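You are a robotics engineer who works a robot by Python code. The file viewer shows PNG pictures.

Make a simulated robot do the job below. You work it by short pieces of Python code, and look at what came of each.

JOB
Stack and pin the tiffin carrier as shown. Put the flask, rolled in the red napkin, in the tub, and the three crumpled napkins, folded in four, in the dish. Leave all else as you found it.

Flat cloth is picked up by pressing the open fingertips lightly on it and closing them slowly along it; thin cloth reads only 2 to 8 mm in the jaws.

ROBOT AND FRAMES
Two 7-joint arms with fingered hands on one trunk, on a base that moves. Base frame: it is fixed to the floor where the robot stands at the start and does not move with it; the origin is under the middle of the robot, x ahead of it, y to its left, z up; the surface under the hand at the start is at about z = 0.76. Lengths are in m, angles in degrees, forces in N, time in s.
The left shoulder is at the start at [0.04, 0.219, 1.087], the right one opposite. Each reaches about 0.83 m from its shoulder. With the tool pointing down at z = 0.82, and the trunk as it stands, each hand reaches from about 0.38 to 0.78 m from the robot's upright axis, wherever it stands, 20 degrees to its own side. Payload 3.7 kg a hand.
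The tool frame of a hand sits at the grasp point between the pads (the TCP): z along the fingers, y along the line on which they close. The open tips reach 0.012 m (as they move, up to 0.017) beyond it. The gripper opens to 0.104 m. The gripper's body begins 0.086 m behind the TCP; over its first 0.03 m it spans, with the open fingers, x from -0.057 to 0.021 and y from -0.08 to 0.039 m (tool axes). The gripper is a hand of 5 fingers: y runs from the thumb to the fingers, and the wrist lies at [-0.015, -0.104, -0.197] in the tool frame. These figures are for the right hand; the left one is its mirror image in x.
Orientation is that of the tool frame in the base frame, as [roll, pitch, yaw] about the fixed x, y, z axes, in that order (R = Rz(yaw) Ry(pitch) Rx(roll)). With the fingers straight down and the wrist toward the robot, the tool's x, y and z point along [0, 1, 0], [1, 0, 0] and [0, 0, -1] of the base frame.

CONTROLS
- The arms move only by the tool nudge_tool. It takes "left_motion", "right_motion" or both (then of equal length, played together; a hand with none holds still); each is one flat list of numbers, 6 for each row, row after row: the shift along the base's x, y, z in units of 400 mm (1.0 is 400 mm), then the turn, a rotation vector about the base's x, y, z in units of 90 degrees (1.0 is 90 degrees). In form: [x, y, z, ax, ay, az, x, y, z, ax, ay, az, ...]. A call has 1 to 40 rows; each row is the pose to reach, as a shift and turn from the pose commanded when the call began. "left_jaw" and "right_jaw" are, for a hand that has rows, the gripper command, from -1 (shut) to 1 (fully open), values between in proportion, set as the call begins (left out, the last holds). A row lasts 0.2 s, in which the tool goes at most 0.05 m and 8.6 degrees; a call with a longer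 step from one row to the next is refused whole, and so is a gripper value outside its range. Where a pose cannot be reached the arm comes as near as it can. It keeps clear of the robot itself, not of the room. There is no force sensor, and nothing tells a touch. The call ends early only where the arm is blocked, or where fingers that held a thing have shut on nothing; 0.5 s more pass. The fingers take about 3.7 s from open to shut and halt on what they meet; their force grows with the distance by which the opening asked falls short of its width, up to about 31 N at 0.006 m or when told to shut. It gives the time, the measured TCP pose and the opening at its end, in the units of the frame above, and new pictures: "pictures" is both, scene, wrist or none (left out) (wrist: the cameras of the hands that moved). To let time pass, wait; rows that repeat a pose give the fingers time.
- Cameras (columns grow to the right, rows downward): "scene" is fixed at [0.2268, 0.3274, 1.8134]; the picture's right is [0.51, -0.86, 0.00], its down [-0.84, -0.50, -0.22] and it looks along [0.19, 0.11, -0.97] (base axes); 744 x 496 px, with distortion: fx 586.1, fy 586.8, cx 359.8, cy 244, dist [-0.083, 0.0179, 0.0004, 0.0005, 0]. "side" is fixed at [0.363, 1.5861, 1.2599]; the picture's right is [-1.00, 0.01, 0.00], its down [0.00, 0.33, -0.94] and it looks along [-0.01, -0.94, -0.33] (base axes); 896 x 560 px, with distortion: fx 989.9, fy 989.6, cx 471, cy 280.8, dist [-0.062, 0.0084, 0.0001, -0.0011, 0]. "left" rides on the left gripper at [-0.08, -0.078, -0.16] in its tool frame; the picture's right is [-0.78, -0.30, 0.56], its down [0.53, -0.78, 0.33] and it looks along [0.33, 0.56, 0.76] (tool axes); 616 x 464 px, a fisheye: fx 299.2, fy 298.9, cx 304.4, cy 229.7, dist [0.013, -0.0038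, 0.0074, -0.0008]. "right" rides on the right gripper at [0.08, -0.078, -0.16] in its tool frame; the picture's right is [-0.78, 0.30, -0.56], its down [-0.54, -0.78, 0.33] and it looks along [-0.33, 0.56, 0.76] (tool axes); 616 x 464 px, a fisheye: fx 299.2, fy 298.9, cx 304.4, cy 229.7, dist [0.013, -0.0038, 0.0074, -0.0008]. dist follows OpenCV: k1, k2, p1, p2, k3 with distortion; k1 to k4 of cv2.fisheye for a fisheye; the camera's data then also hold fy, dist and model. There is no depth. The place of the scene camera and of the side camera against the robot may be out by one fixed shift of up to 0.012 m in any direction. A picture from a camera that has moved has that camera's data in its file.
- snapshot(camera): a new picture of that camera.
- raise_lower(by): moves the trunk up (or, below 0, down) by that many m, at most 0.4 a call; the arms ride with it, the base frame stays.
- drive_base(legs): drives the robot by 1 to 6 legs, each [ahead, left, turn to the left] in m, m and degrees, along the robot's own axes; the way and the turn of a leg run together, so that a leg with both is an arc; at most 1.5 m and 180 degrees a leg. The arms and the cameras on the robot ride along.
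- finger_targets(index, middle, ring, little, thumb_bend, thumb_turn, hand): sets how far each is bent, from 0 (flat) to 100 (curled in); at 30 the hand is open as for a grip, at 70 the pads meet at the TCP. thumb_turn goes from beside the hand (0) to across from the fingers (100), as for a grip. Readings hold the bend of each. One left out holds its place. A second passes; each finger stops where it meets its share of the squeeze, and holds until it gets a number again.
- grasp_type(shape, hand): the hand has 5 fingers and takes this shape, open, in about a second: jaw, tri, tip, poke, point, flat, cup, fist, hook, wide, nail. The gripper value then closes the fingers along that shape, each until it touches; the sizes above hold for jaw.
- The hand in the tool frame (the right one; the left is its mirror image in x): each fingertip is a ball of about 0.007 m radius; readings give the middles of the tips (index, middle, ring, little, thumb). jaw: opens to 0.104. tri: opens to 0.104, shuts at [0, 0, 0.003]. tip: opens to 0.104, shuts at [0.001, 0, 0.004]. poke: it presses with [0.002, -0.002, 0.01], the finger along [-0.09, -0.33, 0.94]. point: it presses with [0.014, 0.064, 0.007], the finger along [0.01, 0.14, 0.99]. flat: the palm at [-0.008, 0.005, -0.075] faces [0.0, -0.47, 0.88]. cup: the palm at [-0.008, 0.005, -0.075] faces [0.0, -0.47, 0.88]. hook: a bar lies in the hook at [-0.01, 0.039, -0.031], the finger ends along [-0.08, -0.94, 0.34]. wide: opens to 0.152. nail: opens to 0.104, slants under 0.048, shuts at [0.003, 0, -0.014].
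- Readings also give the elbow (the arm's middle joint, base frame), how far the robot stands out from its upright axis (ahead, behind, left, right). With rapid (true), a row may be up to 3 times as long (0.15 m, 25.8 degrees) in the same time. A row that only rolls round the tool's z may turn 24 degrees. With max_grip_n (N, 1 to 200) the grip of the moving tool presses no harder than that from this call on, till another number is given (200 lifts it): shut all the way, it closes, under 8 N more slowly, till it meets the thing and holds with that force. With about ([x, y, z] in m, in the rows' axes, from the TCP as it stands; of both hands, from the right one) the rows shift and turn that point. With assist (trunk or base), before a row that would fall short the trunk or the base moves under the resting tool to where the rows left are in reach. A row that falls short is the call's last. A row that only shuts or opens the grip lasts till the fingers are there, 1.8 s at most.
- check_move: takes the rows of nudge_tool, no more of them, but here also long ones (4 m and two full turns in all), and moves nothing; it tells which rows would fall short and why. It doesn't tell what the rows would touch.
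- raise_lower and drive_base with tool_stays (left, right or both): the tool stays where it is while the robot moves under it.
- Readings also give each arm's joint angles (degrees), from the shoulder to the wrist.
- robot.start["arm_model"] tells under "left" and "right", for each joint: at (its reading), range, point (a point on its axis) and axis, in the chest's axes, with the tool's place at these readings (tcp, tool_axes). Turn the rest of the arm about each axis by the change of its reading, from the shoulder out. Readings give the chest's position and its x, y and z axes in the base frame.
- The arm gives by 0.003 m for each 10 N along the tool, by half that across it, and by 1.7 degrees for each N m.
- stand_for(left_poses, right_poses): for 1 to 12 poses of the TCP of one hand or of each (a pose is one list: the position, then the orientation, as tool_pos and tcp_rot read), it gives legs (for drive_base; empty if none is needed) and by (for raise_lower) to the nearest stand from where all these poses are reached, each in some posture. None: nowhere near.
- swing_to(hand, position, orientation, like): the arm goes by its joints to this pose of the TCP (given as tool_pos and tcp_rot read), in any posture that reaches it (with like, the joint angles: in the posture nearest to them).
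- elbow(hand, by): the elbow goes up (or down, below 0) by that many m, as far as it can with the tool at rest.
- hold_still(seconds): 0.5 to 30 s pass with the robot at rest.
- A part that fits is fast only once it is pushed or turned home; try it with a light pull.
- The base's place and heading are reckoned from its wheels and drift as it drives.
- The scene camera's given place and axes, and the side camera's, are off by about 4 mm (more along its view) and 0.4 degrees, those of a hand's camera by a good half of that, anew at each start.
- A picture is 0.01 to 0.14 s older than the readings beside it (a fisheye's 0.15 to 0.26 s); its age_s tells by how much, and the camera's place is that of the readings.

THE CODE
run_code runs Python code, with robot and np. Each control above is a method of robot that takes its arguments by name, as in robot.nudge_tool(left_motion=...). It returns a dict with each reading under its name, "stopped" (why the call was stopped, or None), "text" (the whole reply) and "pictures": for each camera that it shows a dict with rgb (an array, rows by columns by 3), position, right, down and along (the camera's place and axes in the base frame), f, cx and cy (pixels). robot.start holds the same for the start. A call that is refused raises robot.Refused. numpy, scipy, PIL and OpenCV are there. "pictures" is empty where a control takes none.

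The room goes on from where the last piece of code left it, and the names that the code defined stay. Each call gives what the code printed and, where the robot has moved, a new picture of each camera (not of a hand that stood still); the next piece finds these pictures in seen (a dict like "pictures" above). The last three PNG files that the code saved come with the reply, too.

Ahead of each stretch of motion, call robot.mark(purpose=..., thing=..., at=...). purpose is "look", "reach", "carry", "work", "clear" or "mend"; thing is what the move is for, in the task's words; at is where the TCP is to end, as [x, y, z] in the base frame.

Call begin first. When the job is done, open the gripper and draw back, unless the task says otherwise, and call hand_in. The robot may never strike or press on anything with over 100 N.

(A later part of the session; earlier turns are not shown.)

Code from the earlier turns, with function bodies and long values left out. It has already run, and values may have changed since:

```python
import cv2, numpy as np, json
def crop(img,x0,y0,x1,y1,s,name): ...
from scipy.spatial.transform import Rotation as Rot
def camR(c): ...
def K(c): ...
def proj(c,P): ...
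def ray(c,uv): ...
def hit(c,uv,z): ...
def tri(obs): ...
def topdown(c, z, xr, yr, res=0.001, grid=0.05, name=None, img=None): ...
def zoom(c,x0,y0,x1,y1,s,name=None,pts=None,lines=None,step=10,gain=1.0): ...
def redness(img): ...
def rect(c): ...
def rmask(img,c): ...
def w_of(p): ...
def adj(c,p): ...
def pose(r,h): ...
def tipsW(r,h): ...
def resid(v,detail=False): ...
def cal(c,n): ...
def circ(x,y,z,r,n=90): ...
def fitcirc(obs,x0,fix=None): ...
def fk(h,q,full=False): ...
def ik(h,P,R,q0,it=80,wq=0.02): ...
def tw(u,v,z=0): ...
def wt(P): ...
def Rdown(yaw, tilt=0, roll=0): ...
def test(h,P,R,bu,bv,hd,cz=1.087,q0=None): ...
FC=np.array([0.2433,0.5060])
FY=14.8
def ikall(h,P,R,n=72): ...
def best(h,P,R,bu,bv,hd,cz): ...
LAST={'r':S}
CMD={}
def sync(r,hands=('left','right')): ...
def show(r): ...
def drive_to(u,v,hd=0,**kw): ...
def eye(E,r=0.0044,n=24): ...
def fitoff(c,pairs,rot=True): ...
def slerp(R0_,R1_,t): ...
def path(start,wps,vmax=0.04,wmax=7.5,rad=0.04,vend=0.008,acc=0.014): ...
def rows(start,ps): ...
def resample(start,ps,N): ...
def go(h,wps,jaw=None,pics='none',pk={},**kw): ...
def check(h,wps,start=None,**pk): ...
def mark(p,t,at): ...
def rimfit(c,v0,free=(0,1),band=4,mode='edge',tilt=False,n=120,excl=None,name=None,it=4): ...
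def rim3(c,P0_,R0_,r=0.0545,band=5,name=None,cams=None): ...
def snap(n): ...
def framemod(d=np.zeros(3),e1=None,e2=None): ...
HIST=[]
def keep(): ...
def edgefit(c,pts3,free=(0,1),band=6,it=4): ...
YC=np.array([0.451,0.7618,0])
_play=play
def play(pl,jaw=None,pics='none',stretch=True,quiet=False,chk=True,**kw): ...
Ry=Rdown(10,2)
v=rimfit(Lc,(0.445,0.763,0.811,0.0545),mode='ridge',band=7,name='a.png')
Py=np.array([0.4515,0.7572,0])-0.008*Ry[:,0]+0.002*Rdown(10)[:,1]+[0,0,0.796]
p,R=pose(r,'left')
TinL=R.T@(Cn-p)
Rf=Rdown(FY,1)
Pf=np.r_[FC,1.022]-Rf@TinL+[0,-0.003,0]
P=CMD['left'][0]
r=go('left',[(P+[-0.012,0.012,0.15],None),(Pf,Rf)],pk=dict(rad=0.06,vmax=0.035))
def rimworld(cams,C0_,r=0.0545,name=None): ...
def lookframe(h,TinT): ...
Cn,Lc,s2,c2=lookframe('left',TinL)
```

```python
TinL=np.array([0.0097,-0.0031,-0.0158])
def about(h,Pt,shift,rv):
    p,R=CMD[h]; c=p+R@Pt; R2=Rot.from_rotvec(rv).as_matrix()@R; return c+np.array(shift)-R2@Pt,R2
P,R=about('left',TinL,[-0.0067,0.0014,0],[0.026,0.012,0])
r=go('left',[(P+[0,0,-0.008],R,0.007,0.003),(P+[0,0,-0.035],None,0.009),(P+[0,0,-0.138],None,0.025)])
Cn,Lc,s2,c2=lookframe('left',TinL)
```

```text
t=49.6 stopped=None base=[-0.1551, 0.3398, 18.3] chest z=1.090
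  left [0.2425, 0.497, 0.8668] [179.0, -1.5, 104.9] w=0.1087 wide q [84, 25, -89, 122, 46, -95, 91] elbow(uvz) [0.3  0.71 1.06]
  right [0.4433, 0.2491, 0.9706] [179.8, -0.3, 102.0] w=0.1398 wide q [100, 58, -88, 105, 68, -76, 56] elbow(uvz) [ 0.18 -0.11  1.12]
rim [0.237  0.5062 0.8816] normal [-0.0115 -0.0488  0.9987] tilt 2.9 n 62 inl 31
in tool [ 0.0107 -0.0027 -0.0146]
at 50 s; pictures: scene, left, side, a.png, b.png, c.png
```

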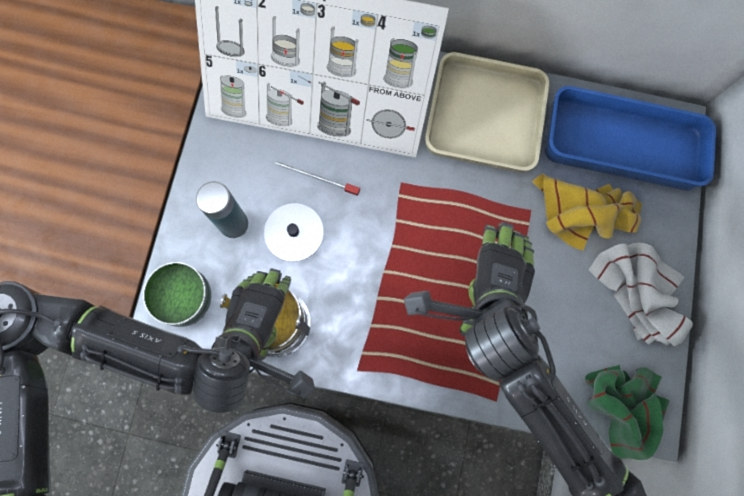

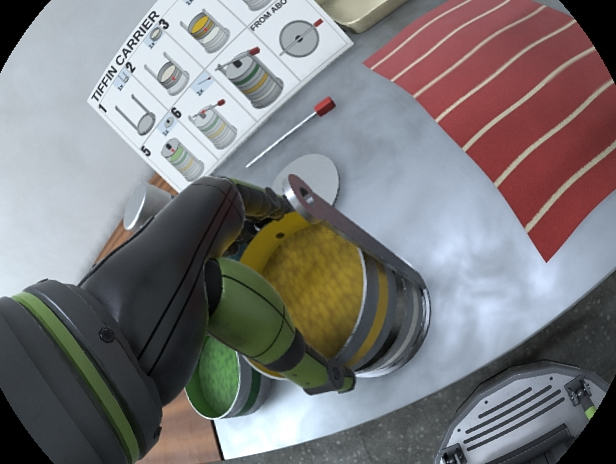

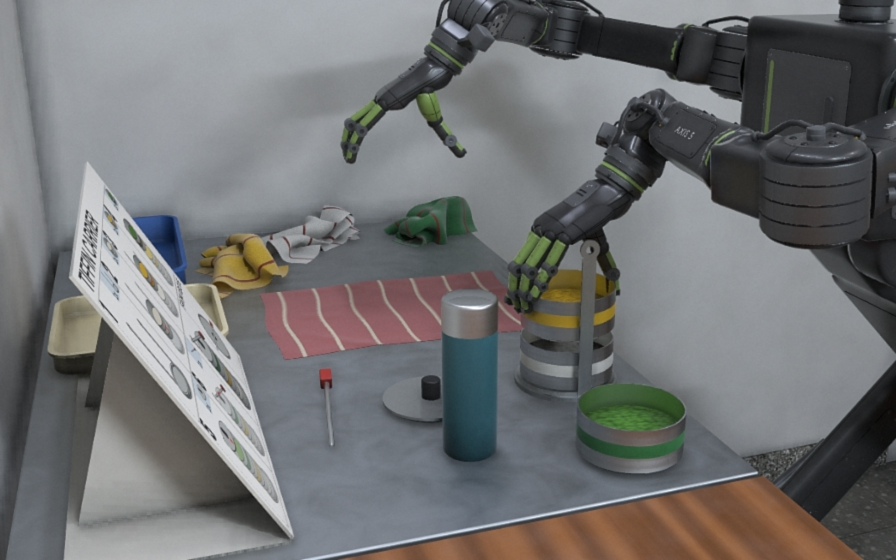

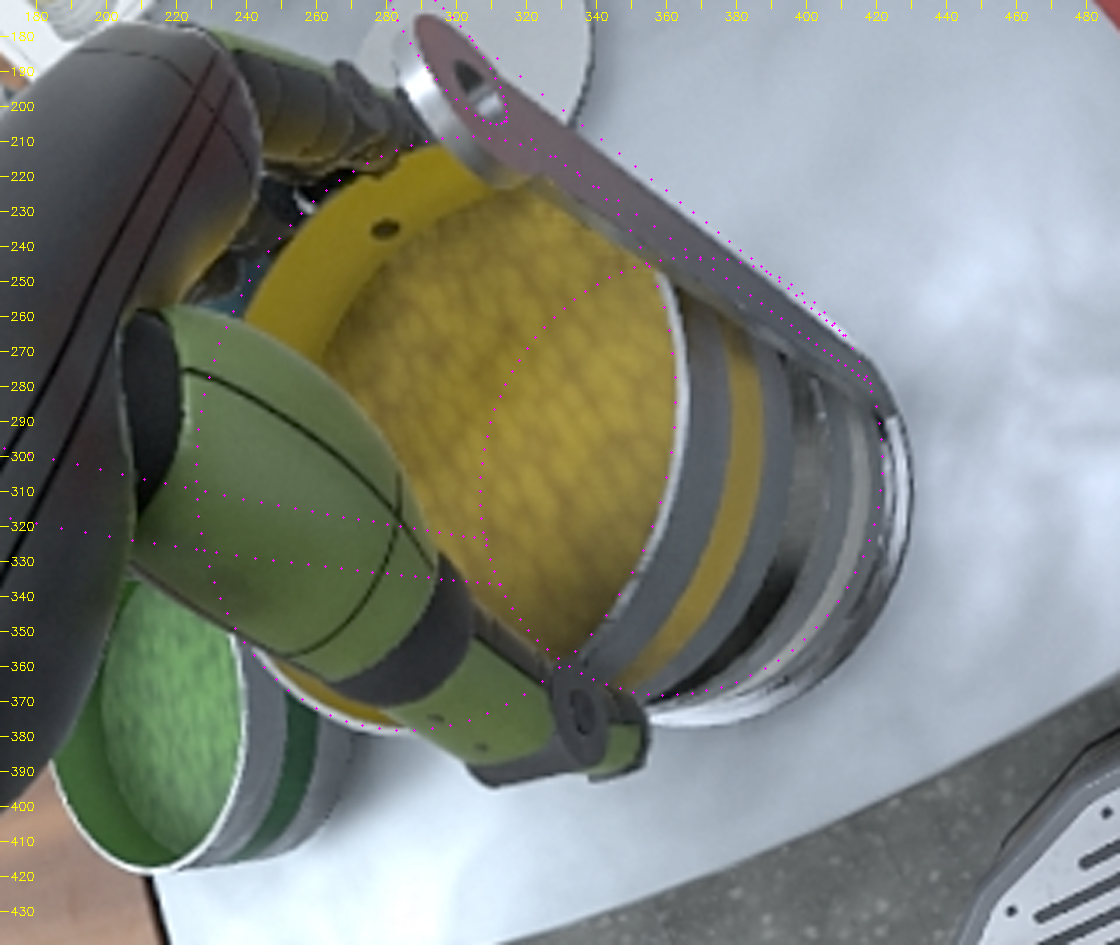

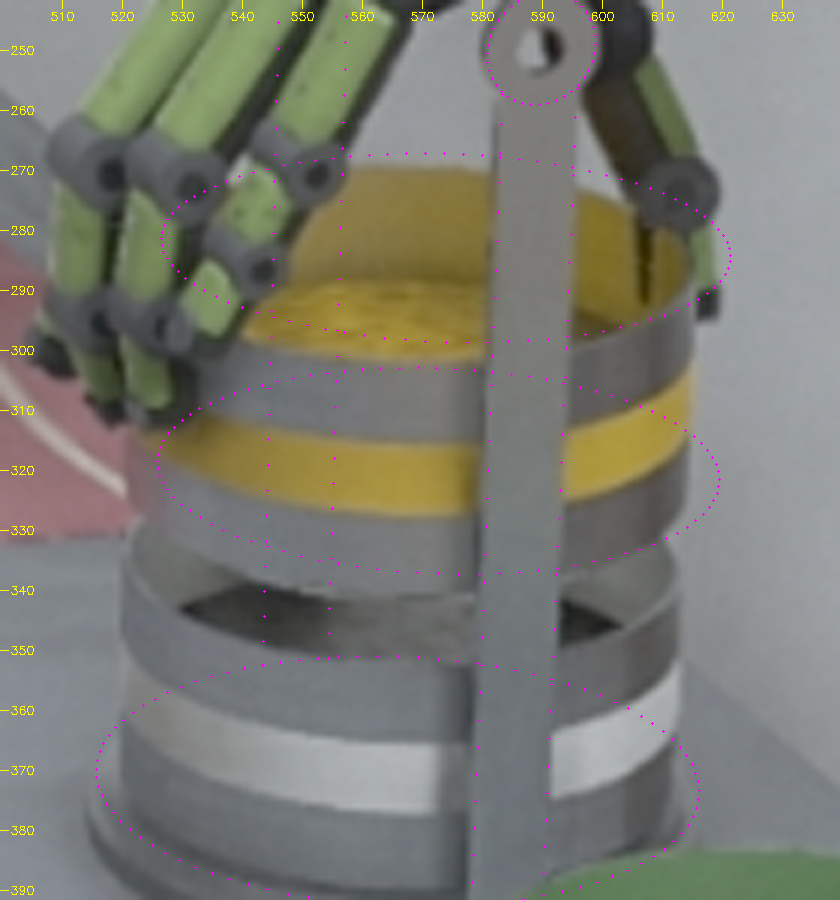

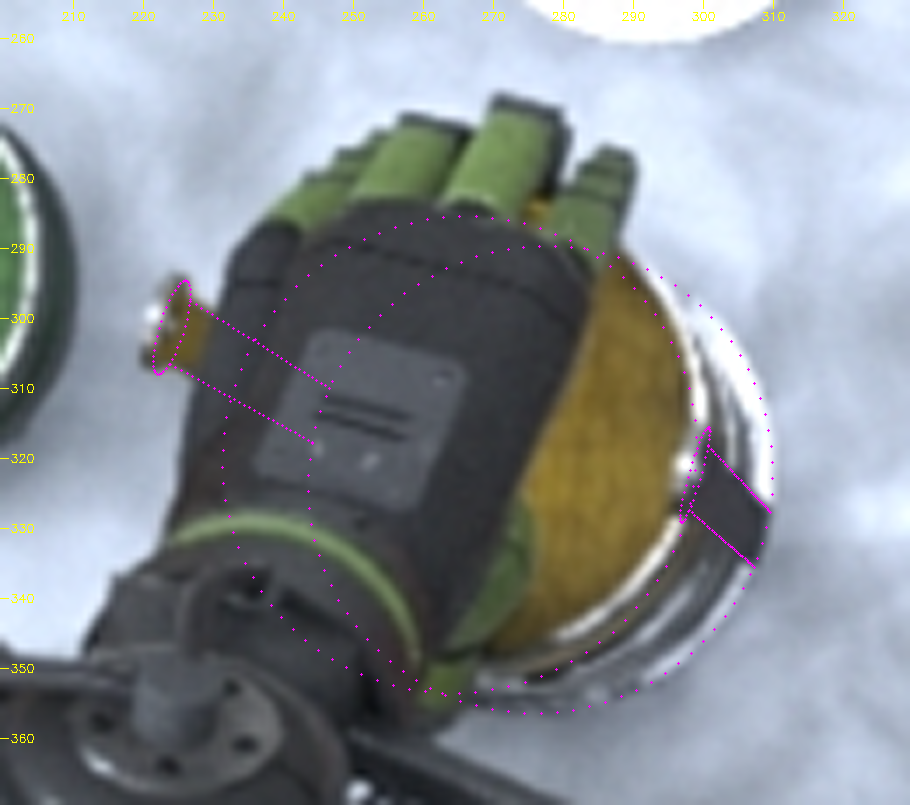

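```python
r=go('left',[(CMD['left'][0]+[0.0003,-0.0003,-0.018],None,0.006)],pk=dict(vend=0.003))
print(CMD['left'][0])
s2=snap('side'); zoom(s2,500,260,640,410,7,'b.png',gain=1.4,lines=[proj(s2,circ(*FC,0.862,0.0545))]);
```

```text
t=50.7 stopped=None base=[-0.1551, 0.3398, 18.3] chest z=1.090
  left [0.2435, 0.4963, 0.8508] [178.9, -1.5, 104.9] w=0.1087 wide q [82, 24, -90, 122, 43, -94, 92] elbow(uvz) [0.3  0.7  1.05]
  right [0.4433, 0.249, 0.9707] [179.8, -0.3, 102.0] w=0.1398 wide q [100, 58, -88, 105, 68, -76, 56] elbow(uvz) [ 0.18 -0.11  1.12]
[0.2428 0.4964 0.8489]
at 51 s; pictures: scene, left, side, b.png
```

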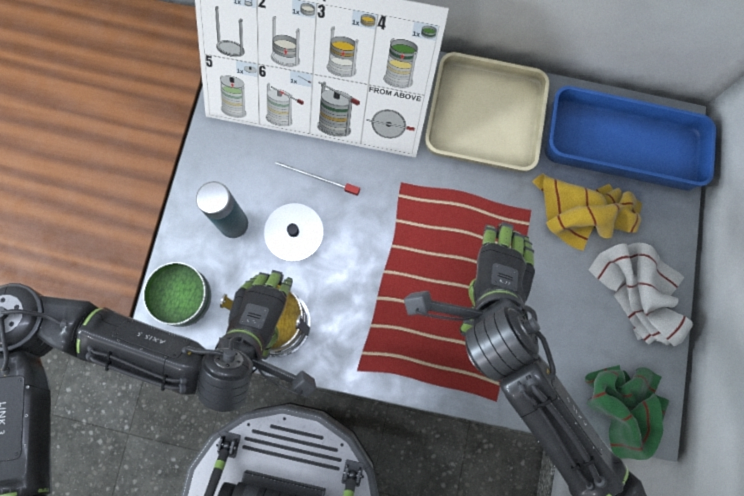

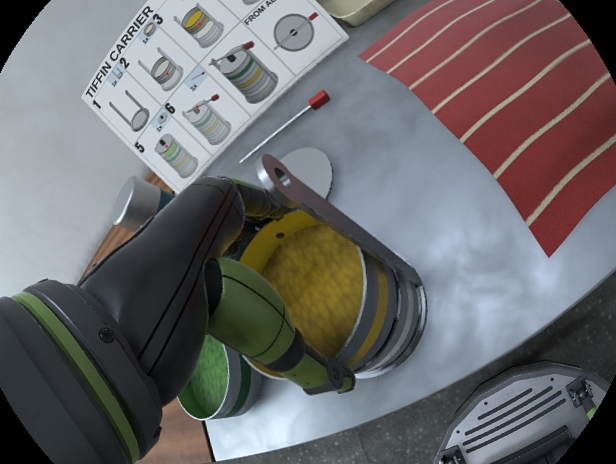

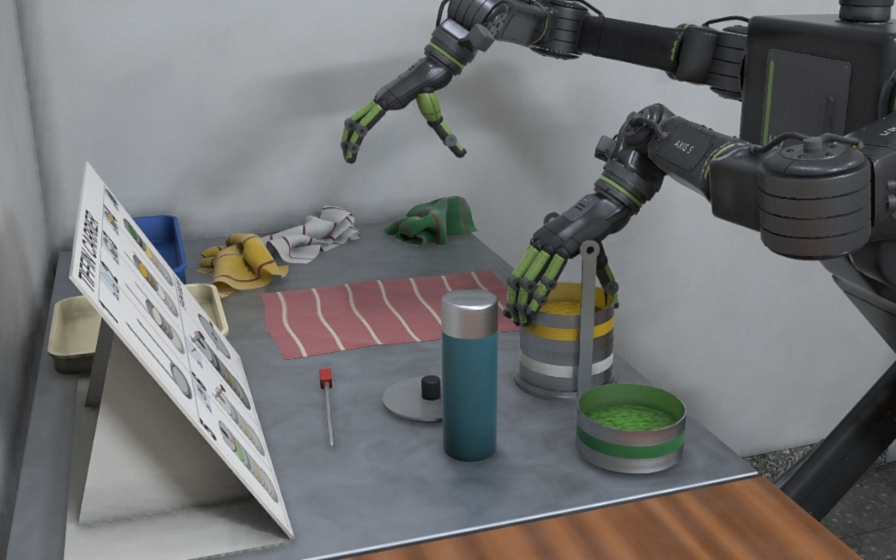

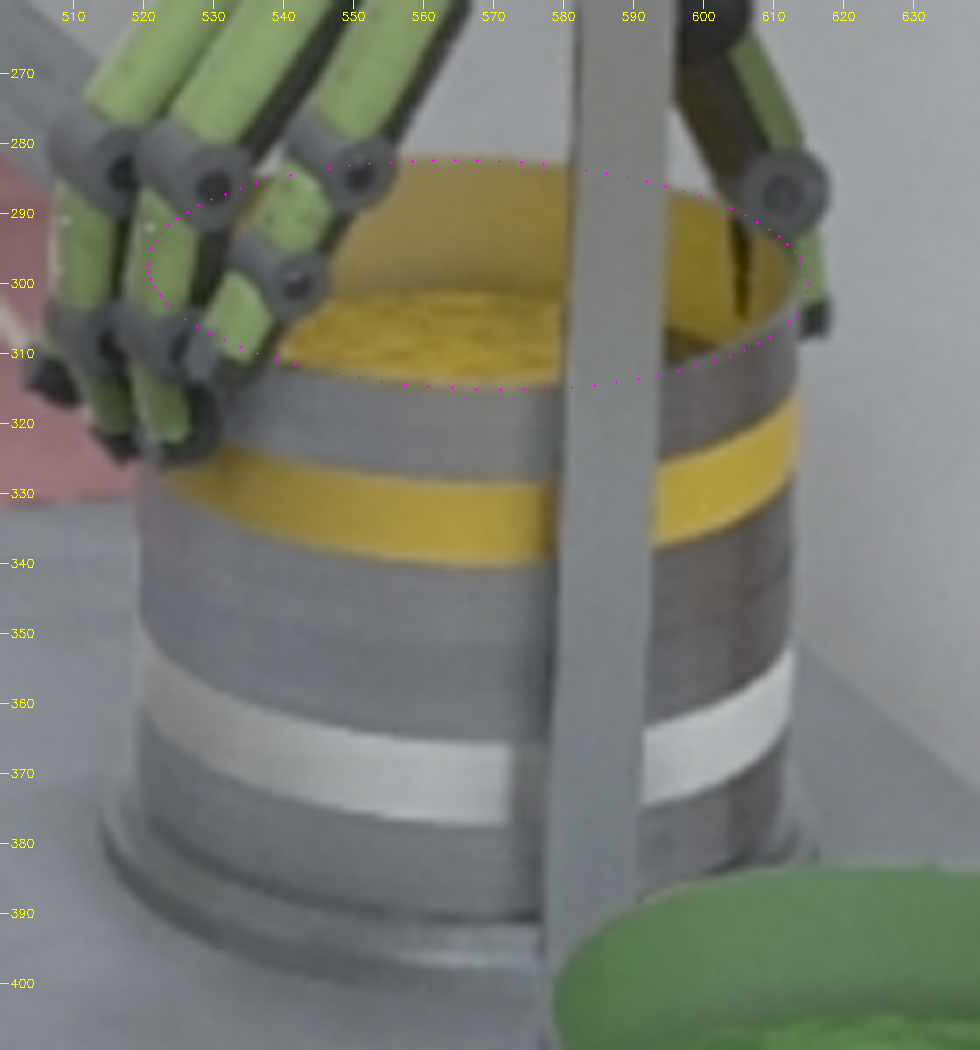

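```python
mark('clear','yellow tin',[*FC,0.98])
P=CMD['left'][0]
play({'left':[(P+[0,0,0.0007*k],CMD['left'][1]) for k in (1,2,3,4)]},jaw={'left':0.85},quiet=True)
GC=np.array([0.1956,0.6826,0]); Rg=Rdown(18,3); Pg=GC+[-0.005,-0.001,0]-0.008*Rg[:,0]+0.002*Rdown(18)[:,1]+[0,0,0.796]
mark('reach','green tin',Pg)
P=CMD['left'][0]
r=go('left',[(P+[0,0,0.135],None,0.035),(Pg+[0,0,0.19],Rg),(Pg+[0,0,0.055],Rg)],pk=dict(rad=0.03))
Lc=snap('left'); v=rimfit(Lc,(0.191,0.682,0.814,0.0545),mode='ridge',band=7); print(rimfit(Lc,v,free=(0,1,2),mode='ridge',name='a.png'))
```

```text
t=56.5 stopped=None base=[-0.1551, 0.3398, 18.3] chest z=1.088
  left [0.1953, 0.6743, 0.8515] [176.9, -0.1, 107.9] w=0.1410 wide q [74, 62, -82, 132, 42, -77, 74] elbow(uvz) [0.16 0.86 1.04]
  right [0.443, 0.2501, 0.9709] [179.8, -0.2, 102.0] w=0.1398 wide q [100, 58, -88, 105, 68, -76, 55] elbow(uvz) [ 0.18 -0.11  1.12]
rim [0.1911 0.6753 0.814  0.0545] n 78 inl 60
rim [0.1913 0.6756 0.8131 0.0545] n 74 inl 65
[0.1913 0.6756 0.8131 0.0545]
at 57 s; pictures: scene, left, side, a.png
```

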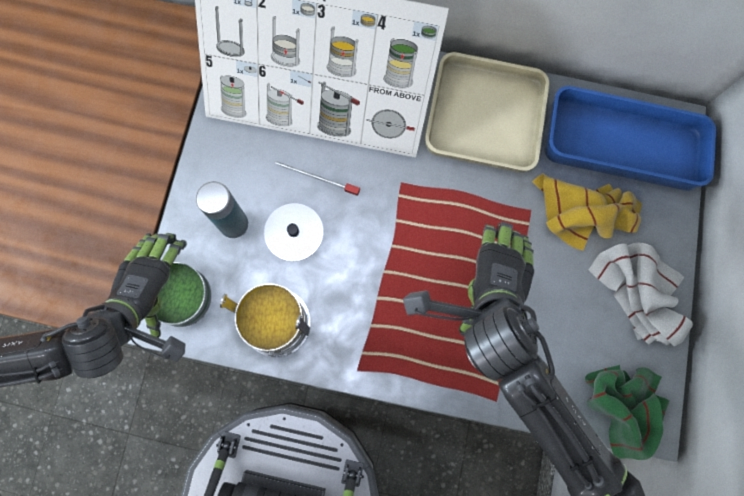

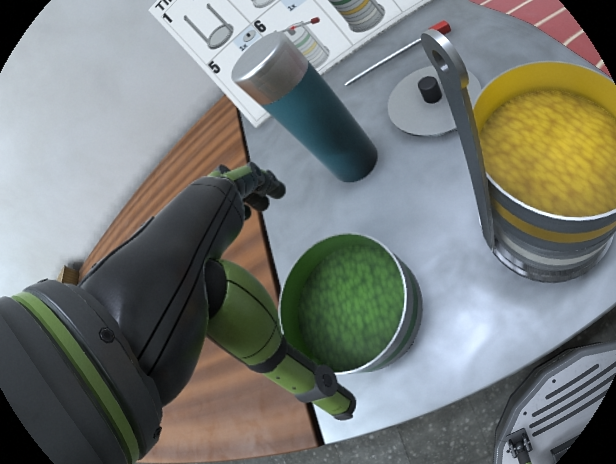

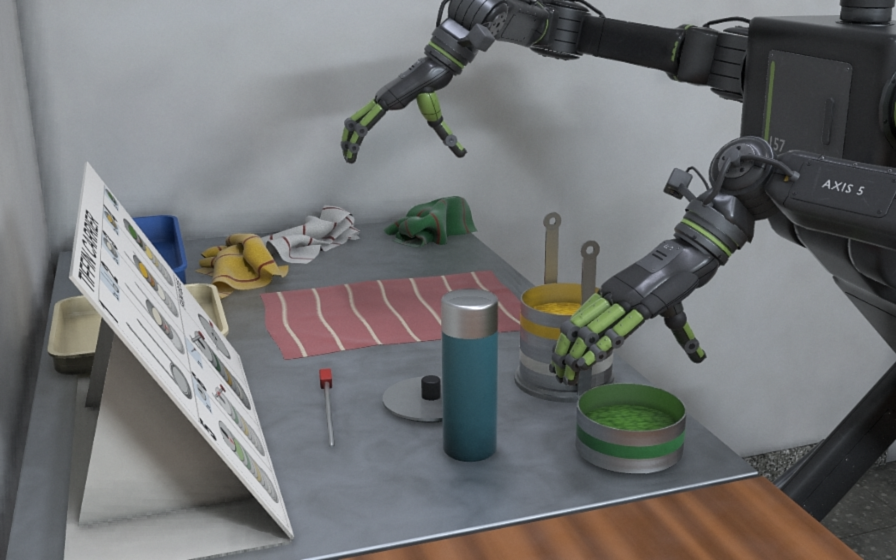

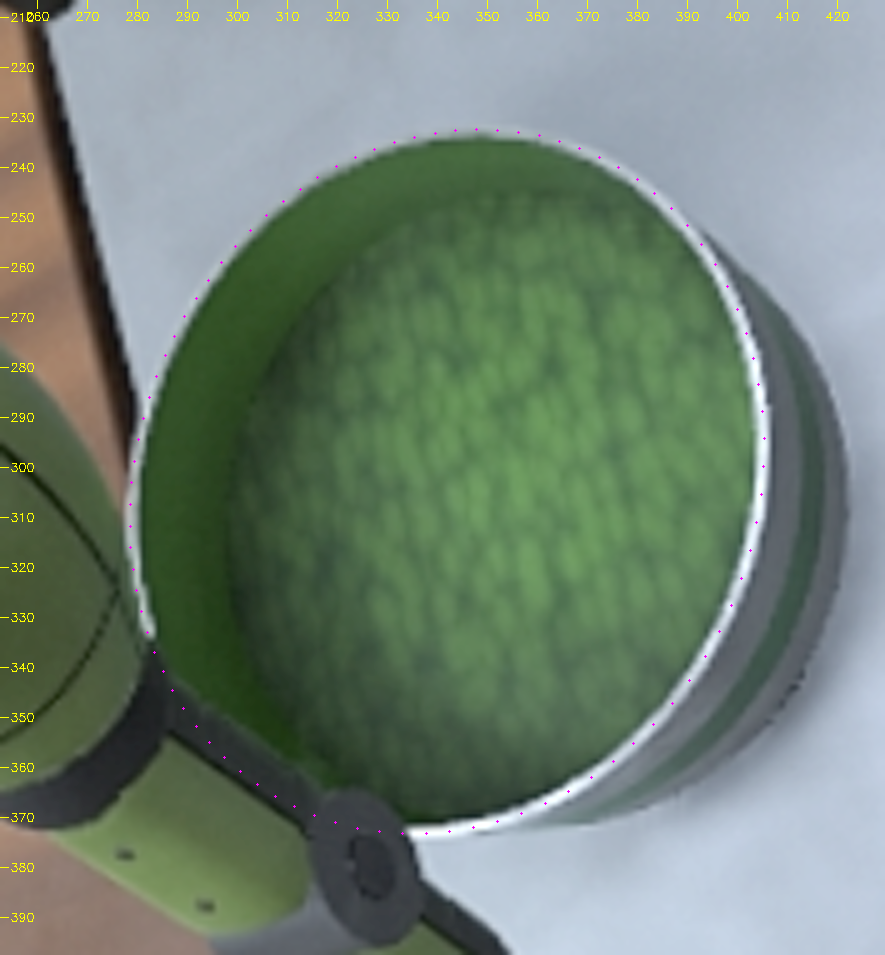

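```python
Pg=np.array([0.1913,0.6756,0])-0.008*Rg[:,0]+0.002*Rdown(18)[:,1]+[0,0,0.796]
go('left',[(Pg+[0,0,0.03],Rg),(Pg,Rg,0.018)],quiet=True)
r=play({'left':[CMD['left']]*5},jaw={'left':0.2},max_grip_n=14)
print(r['left_fingertips'],r['left_bend'])
assert 0.1<r['left_grip_width']<0.118
mark('carry','green tin',[*FC,0.895])
Rf=Rdown(FY,3); Pf=np.r_[FC,1.022]-Rf@TinL-[0.0063,0.0017,0]
r=go('left',[(Pg+[0,0,0.04],Rg,0.02),(Pg+[0,-0.01,0.21],Rg),(Pf,Rf)],pk=dict(rad=0.04,vmax=0.035))
Cn,Lc,s2,c2=lookframe('left',TinL)
```

```text
t=59.8 stopped=None base=[-0.1551, 0.3398, 18.3] chest z=1.086
  left [0.1957, 0.6682, 0.7972] [177.0, 0.1, 108.0] w=0.1235 wide q [68, 60, -87, 130, 32, -73, 78] elbow(uvz) [0.16 0.86 1.02]
  right [0.4431, 0.2498, 0.9709] [179.8, -0.2, 102.0] w=0.1398 wide q [100, 58, -88, 105, 68, -77, 55] elbow(uvz) [ 0.18 -0.11  1.12]
[[-0.0062, 0.0589, 0.0017], [0.0113, 0.0587, 0.0031], [0.0286, 0.0576, 0.0002], [0.0432, 0.0549, -0.018], [-0.0005, -0.0677, -0.0044]] [32.0, 30.0, 32.0, 33.0, 22.0, 100.0]
Traceback (most recent call last):
  File "code35", line 6, in <module>
    assert 0.1<r['left_grip_width']<0.118
           ^^^^^^^^^^^^^^^^^^^^^^^^^^^^^^
AssertionError
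at 60 s; pictures: scene, left, side
```

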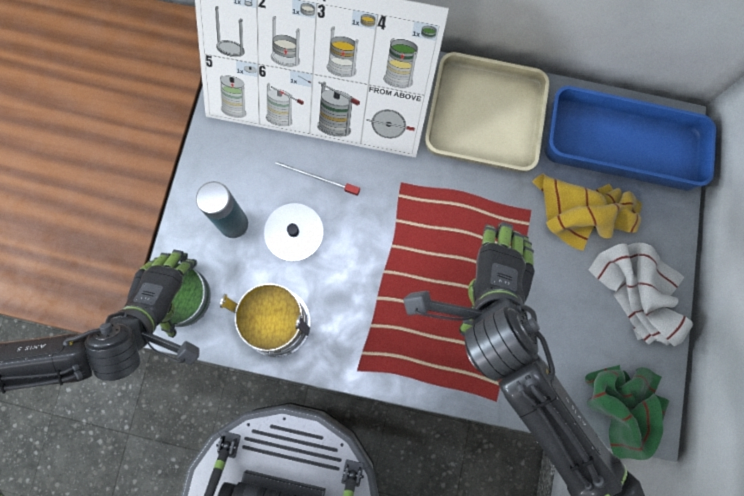

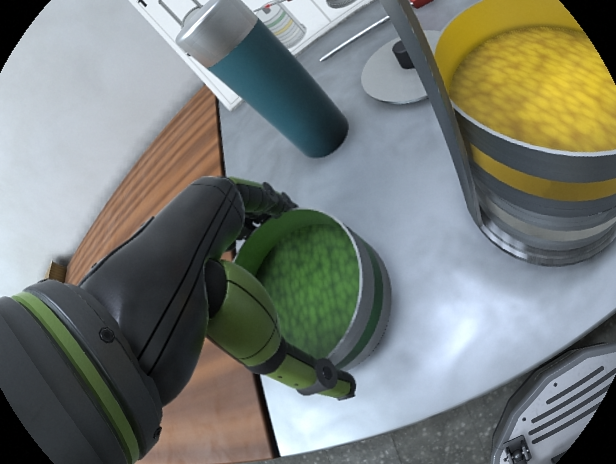

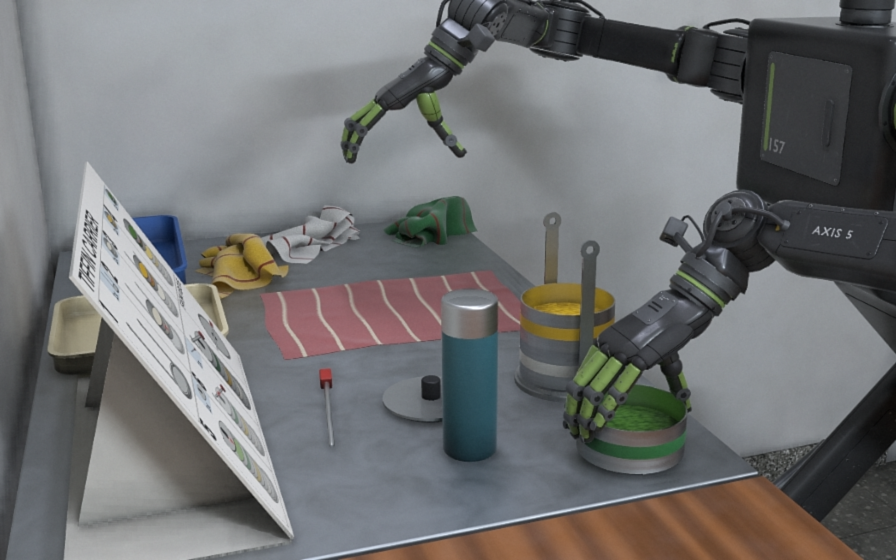

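```python
Lc=cal(seen['left'],'left'); p,R=pose(LAST['r'],'left')
Cn,nn=rim3(Lc,p+R@TinL,np.eye(3)); print(R.T@(Cn-p))
zoom(Lc,220,170,420,420,4,'a.png',gain=1.3); zoom(seen['side'],550,320,710,480,6,'b.png',gain=1.4);
```

```text
rim [0.1894 0.6765 0.8151] normal [-0.0135  0.0284  0.9995] tilt 1.8 n 76 inl 45
[ 0.0098 -0.0025 -0.0181]
at 60 s; pictures: a.png, b.png
```

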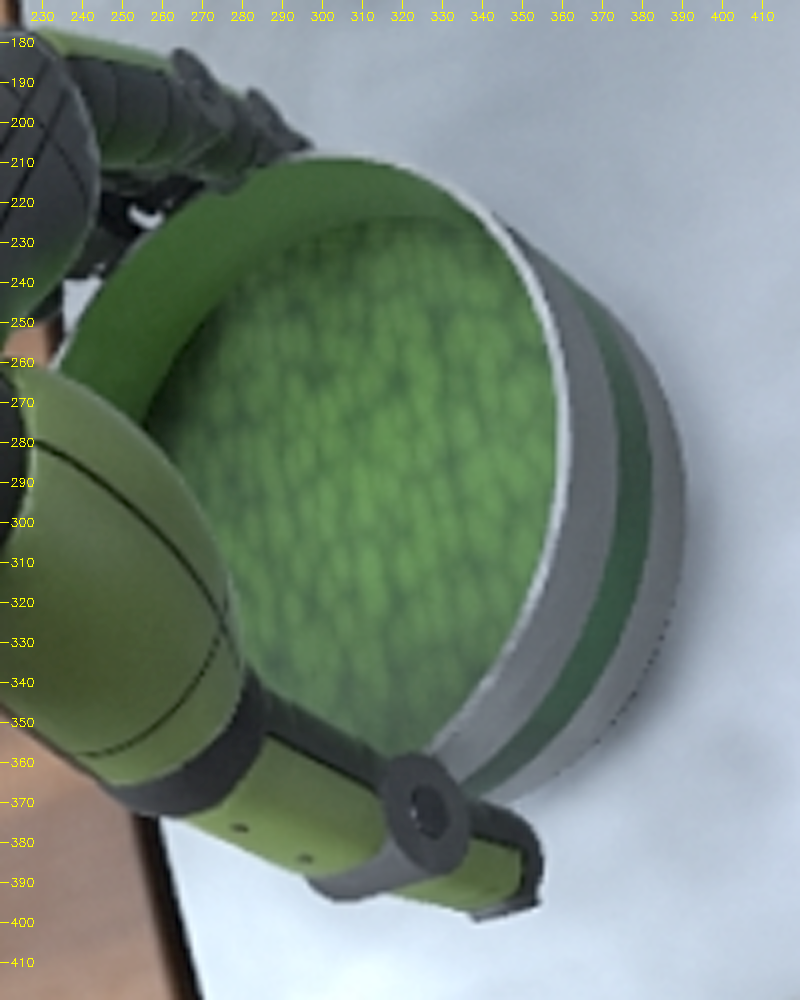

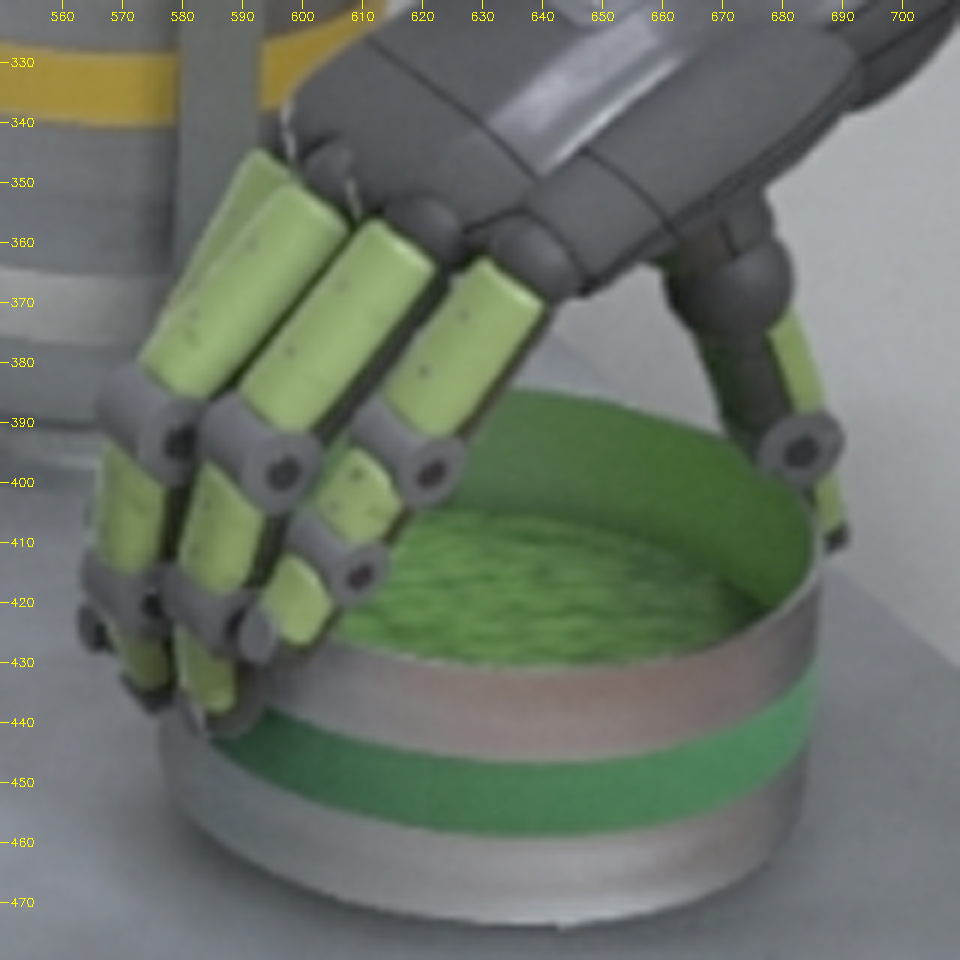

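```python
mark('reach','green tin',Pg)
r=play({'left':[CMD['left']]*3},jaw={'left':-0.1},max_grip_n=18)
print(r['left_fingertips'],r['left_bend'])
```

```text
t=60.9 stopped=None base=[-0.1551, 0.3398, 18.3] chest z=1.086
  left [0.1957, 0.6681, 0.7989] [177.1, 0.1, 108.0] w=0.1186 wide q [68, 60, -87, 130, 33, -73, 78] elbow(uvz) [0.16 0.86 1.02]
  right [0.443, 0.2498, 0.9709] [179.7, -0.2, 102.0] w=0.1398 wide q [100, 58, -88, 105, 68, -77, 55] elbow(uvz) [ 0.18 -0.11  1.12]
[[-0.0059, 0.0593, 0.0023], [0.0105, 0.0564, 0.0046], [0.0268, 0.0554, -0.0001], [0.0432, 0.0499, -0.0153], [-0.0006, -0.067, -0.003]] [30.0, 32.0, 33.0, 38.0, 36.0, 100.0]
at 61 s; pictures: scene, left, side
```

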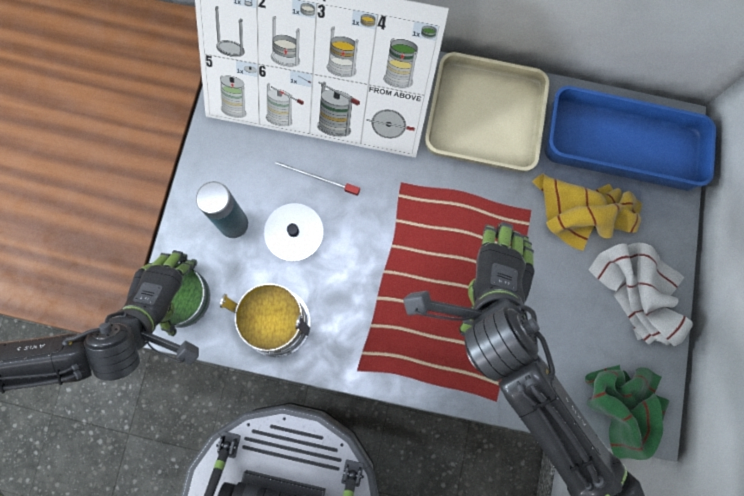

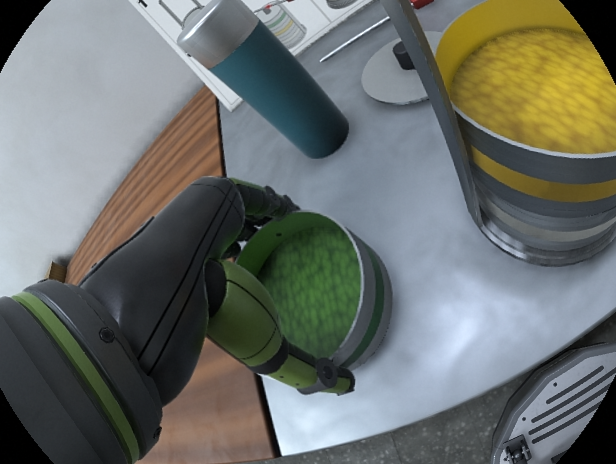

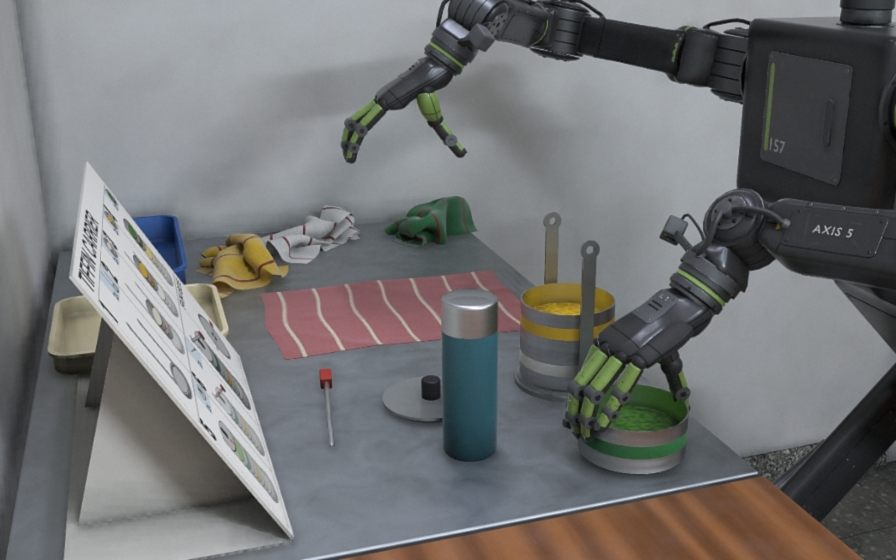

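```python
mark('carry','green tin',[*FC,0.895])
r=go('left',[(Pg+[0,0,0.035],Rg,0.012)])
print(r['left_fingertips'],r['left_bend'])
Lc=snap('left'); p,R=pose(r,'left'); Cn,nn=rim3(Lc,p+R@TinL,np.eye(3),name='a.png'); print(R.T@(Cn-p))
zoom(snap('side'),550,290,710,480,5,'b.png',gain=1.4);
```

```text
t=61.9 stopped=None base=[-0.1551, 0.3398, 18.3] chest z=1.086
  left [0.1953, 0.6689, 0.8311] [177.0, 0.0, 107.9] w=0.1174 wide q [72, 61, -84, 132, 38, -76, 76] elbow(uvz) [0.17 0.86 1.03]
  right [0.4431, 0.2502, 0.971] [179.7, -0.2, 102.0] w=0.1398 wide q [100, 58, -88, 105, 68, -77, 55] elbow(uvz) [ 0.18 -0.11  1.12]
[[-0.0065, 0.0564, 0.0028], [0.0111, 0.0563, 0.0044], [0.0282, 0.0543, 0.0011], [0.0432, 0.0499, -0.0153], [0.0004, -0.0676, -0.0036]] [32.0, 32.0, 34.0, 38.0, 34.0, 100.0]
rim [0.1874 0.6782 0.8443] normal [-0.0029  0.0017  1.    ] tilt 0.2 n 71 inl 50
[ 0.0113 -0.004  -0.0134]
at 62 s; pictures: scene, left, side, a.png, b.png
```

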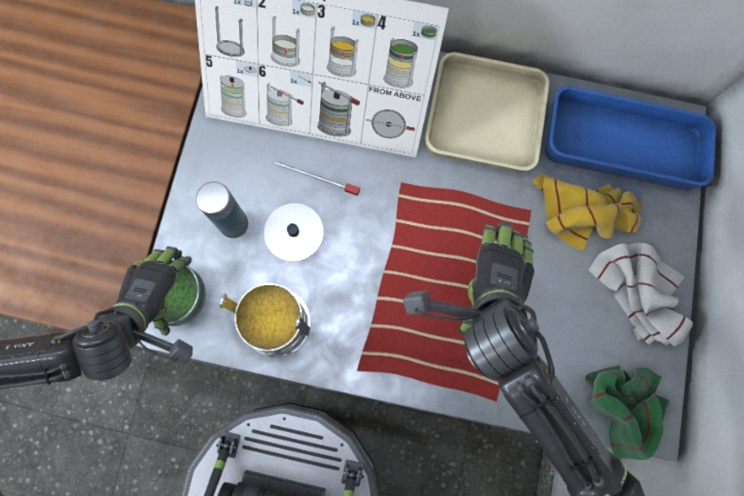

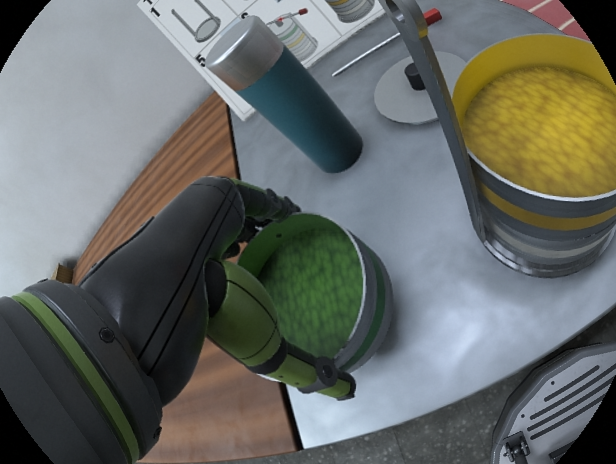

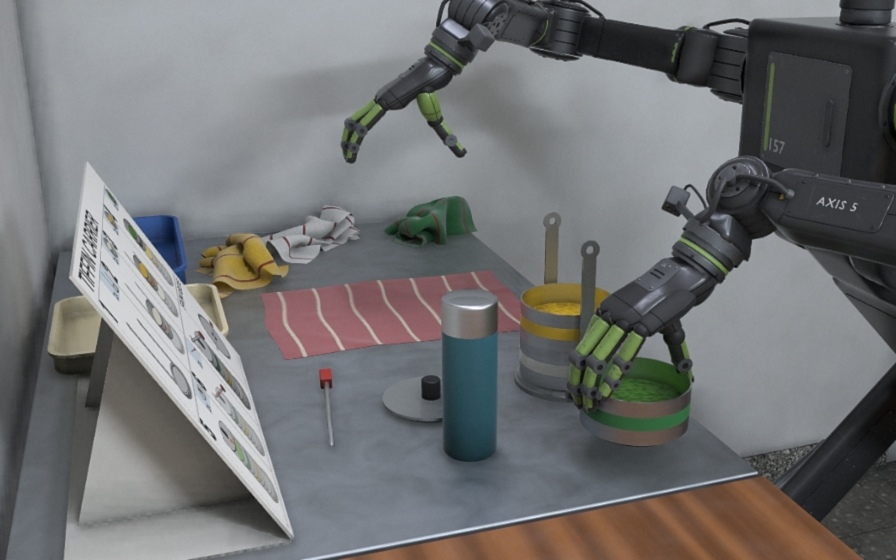

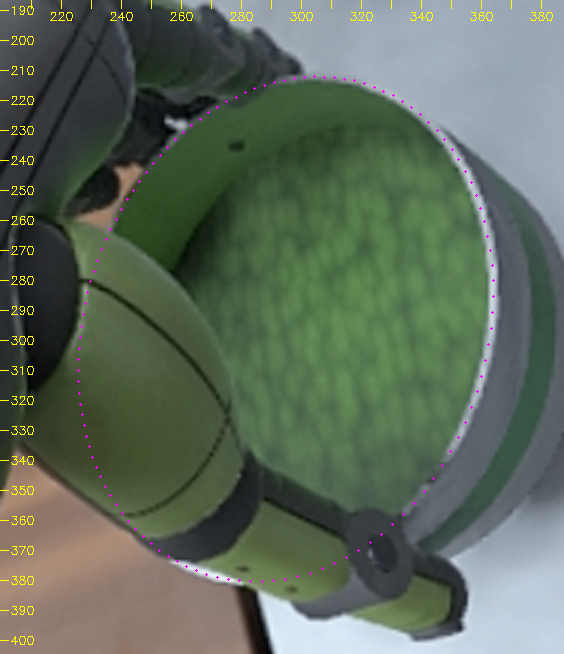

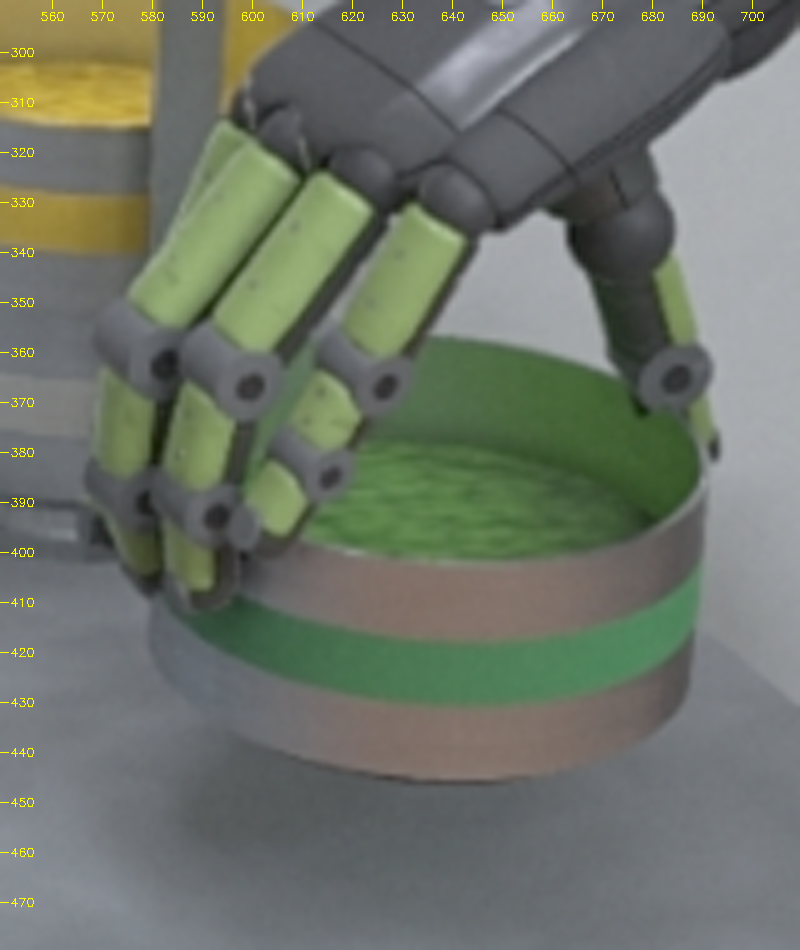

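```python
TinL=np.array([0.011,-0.004,-0.0137])
Rf=Rdown(FY,3); Pf=np.r_[FC,1.02]-Rf@TinL-[0.0063,0.0017,0]
r=go('left',[(Pg+[0,-0.01,0.21],Rg),(Pf,Rf)],pk=dict(rad=0.04,vmax=0.035))
Cn,Lc,s2,c2=lookframe('left',TinL)
```

```text
t=65.5 stopped=None base=[-0.1551, 0.3398, 18.3] chest z=1.087
  left [0.2447, 0.4954, 1.0063] [176.7, 0.1, 104.8] w=0.1189 wide q [99, 24, -77, 120, 65, -101, 87] elbow(uvz) [0.29 0.7  1.14]
  right [0.4434, 0.2492, 0.9706] [179.8, -0.3, 102.0] w=0.1398 wide q [100, 58, -88, 105, 68, -77, 55] elbow(uvz) [ 0.18 -0.11  1.12]
rim [0.2358 0.505  1.0197] normal [-0.0416  0.0129  0.999 ] tilt 2.5 n 55 inl 41
in tool [ 0.0115 -0.0053 -0.0137]
at 66 s; pictures: scene, left, side, a.png, b.png, c.png
```

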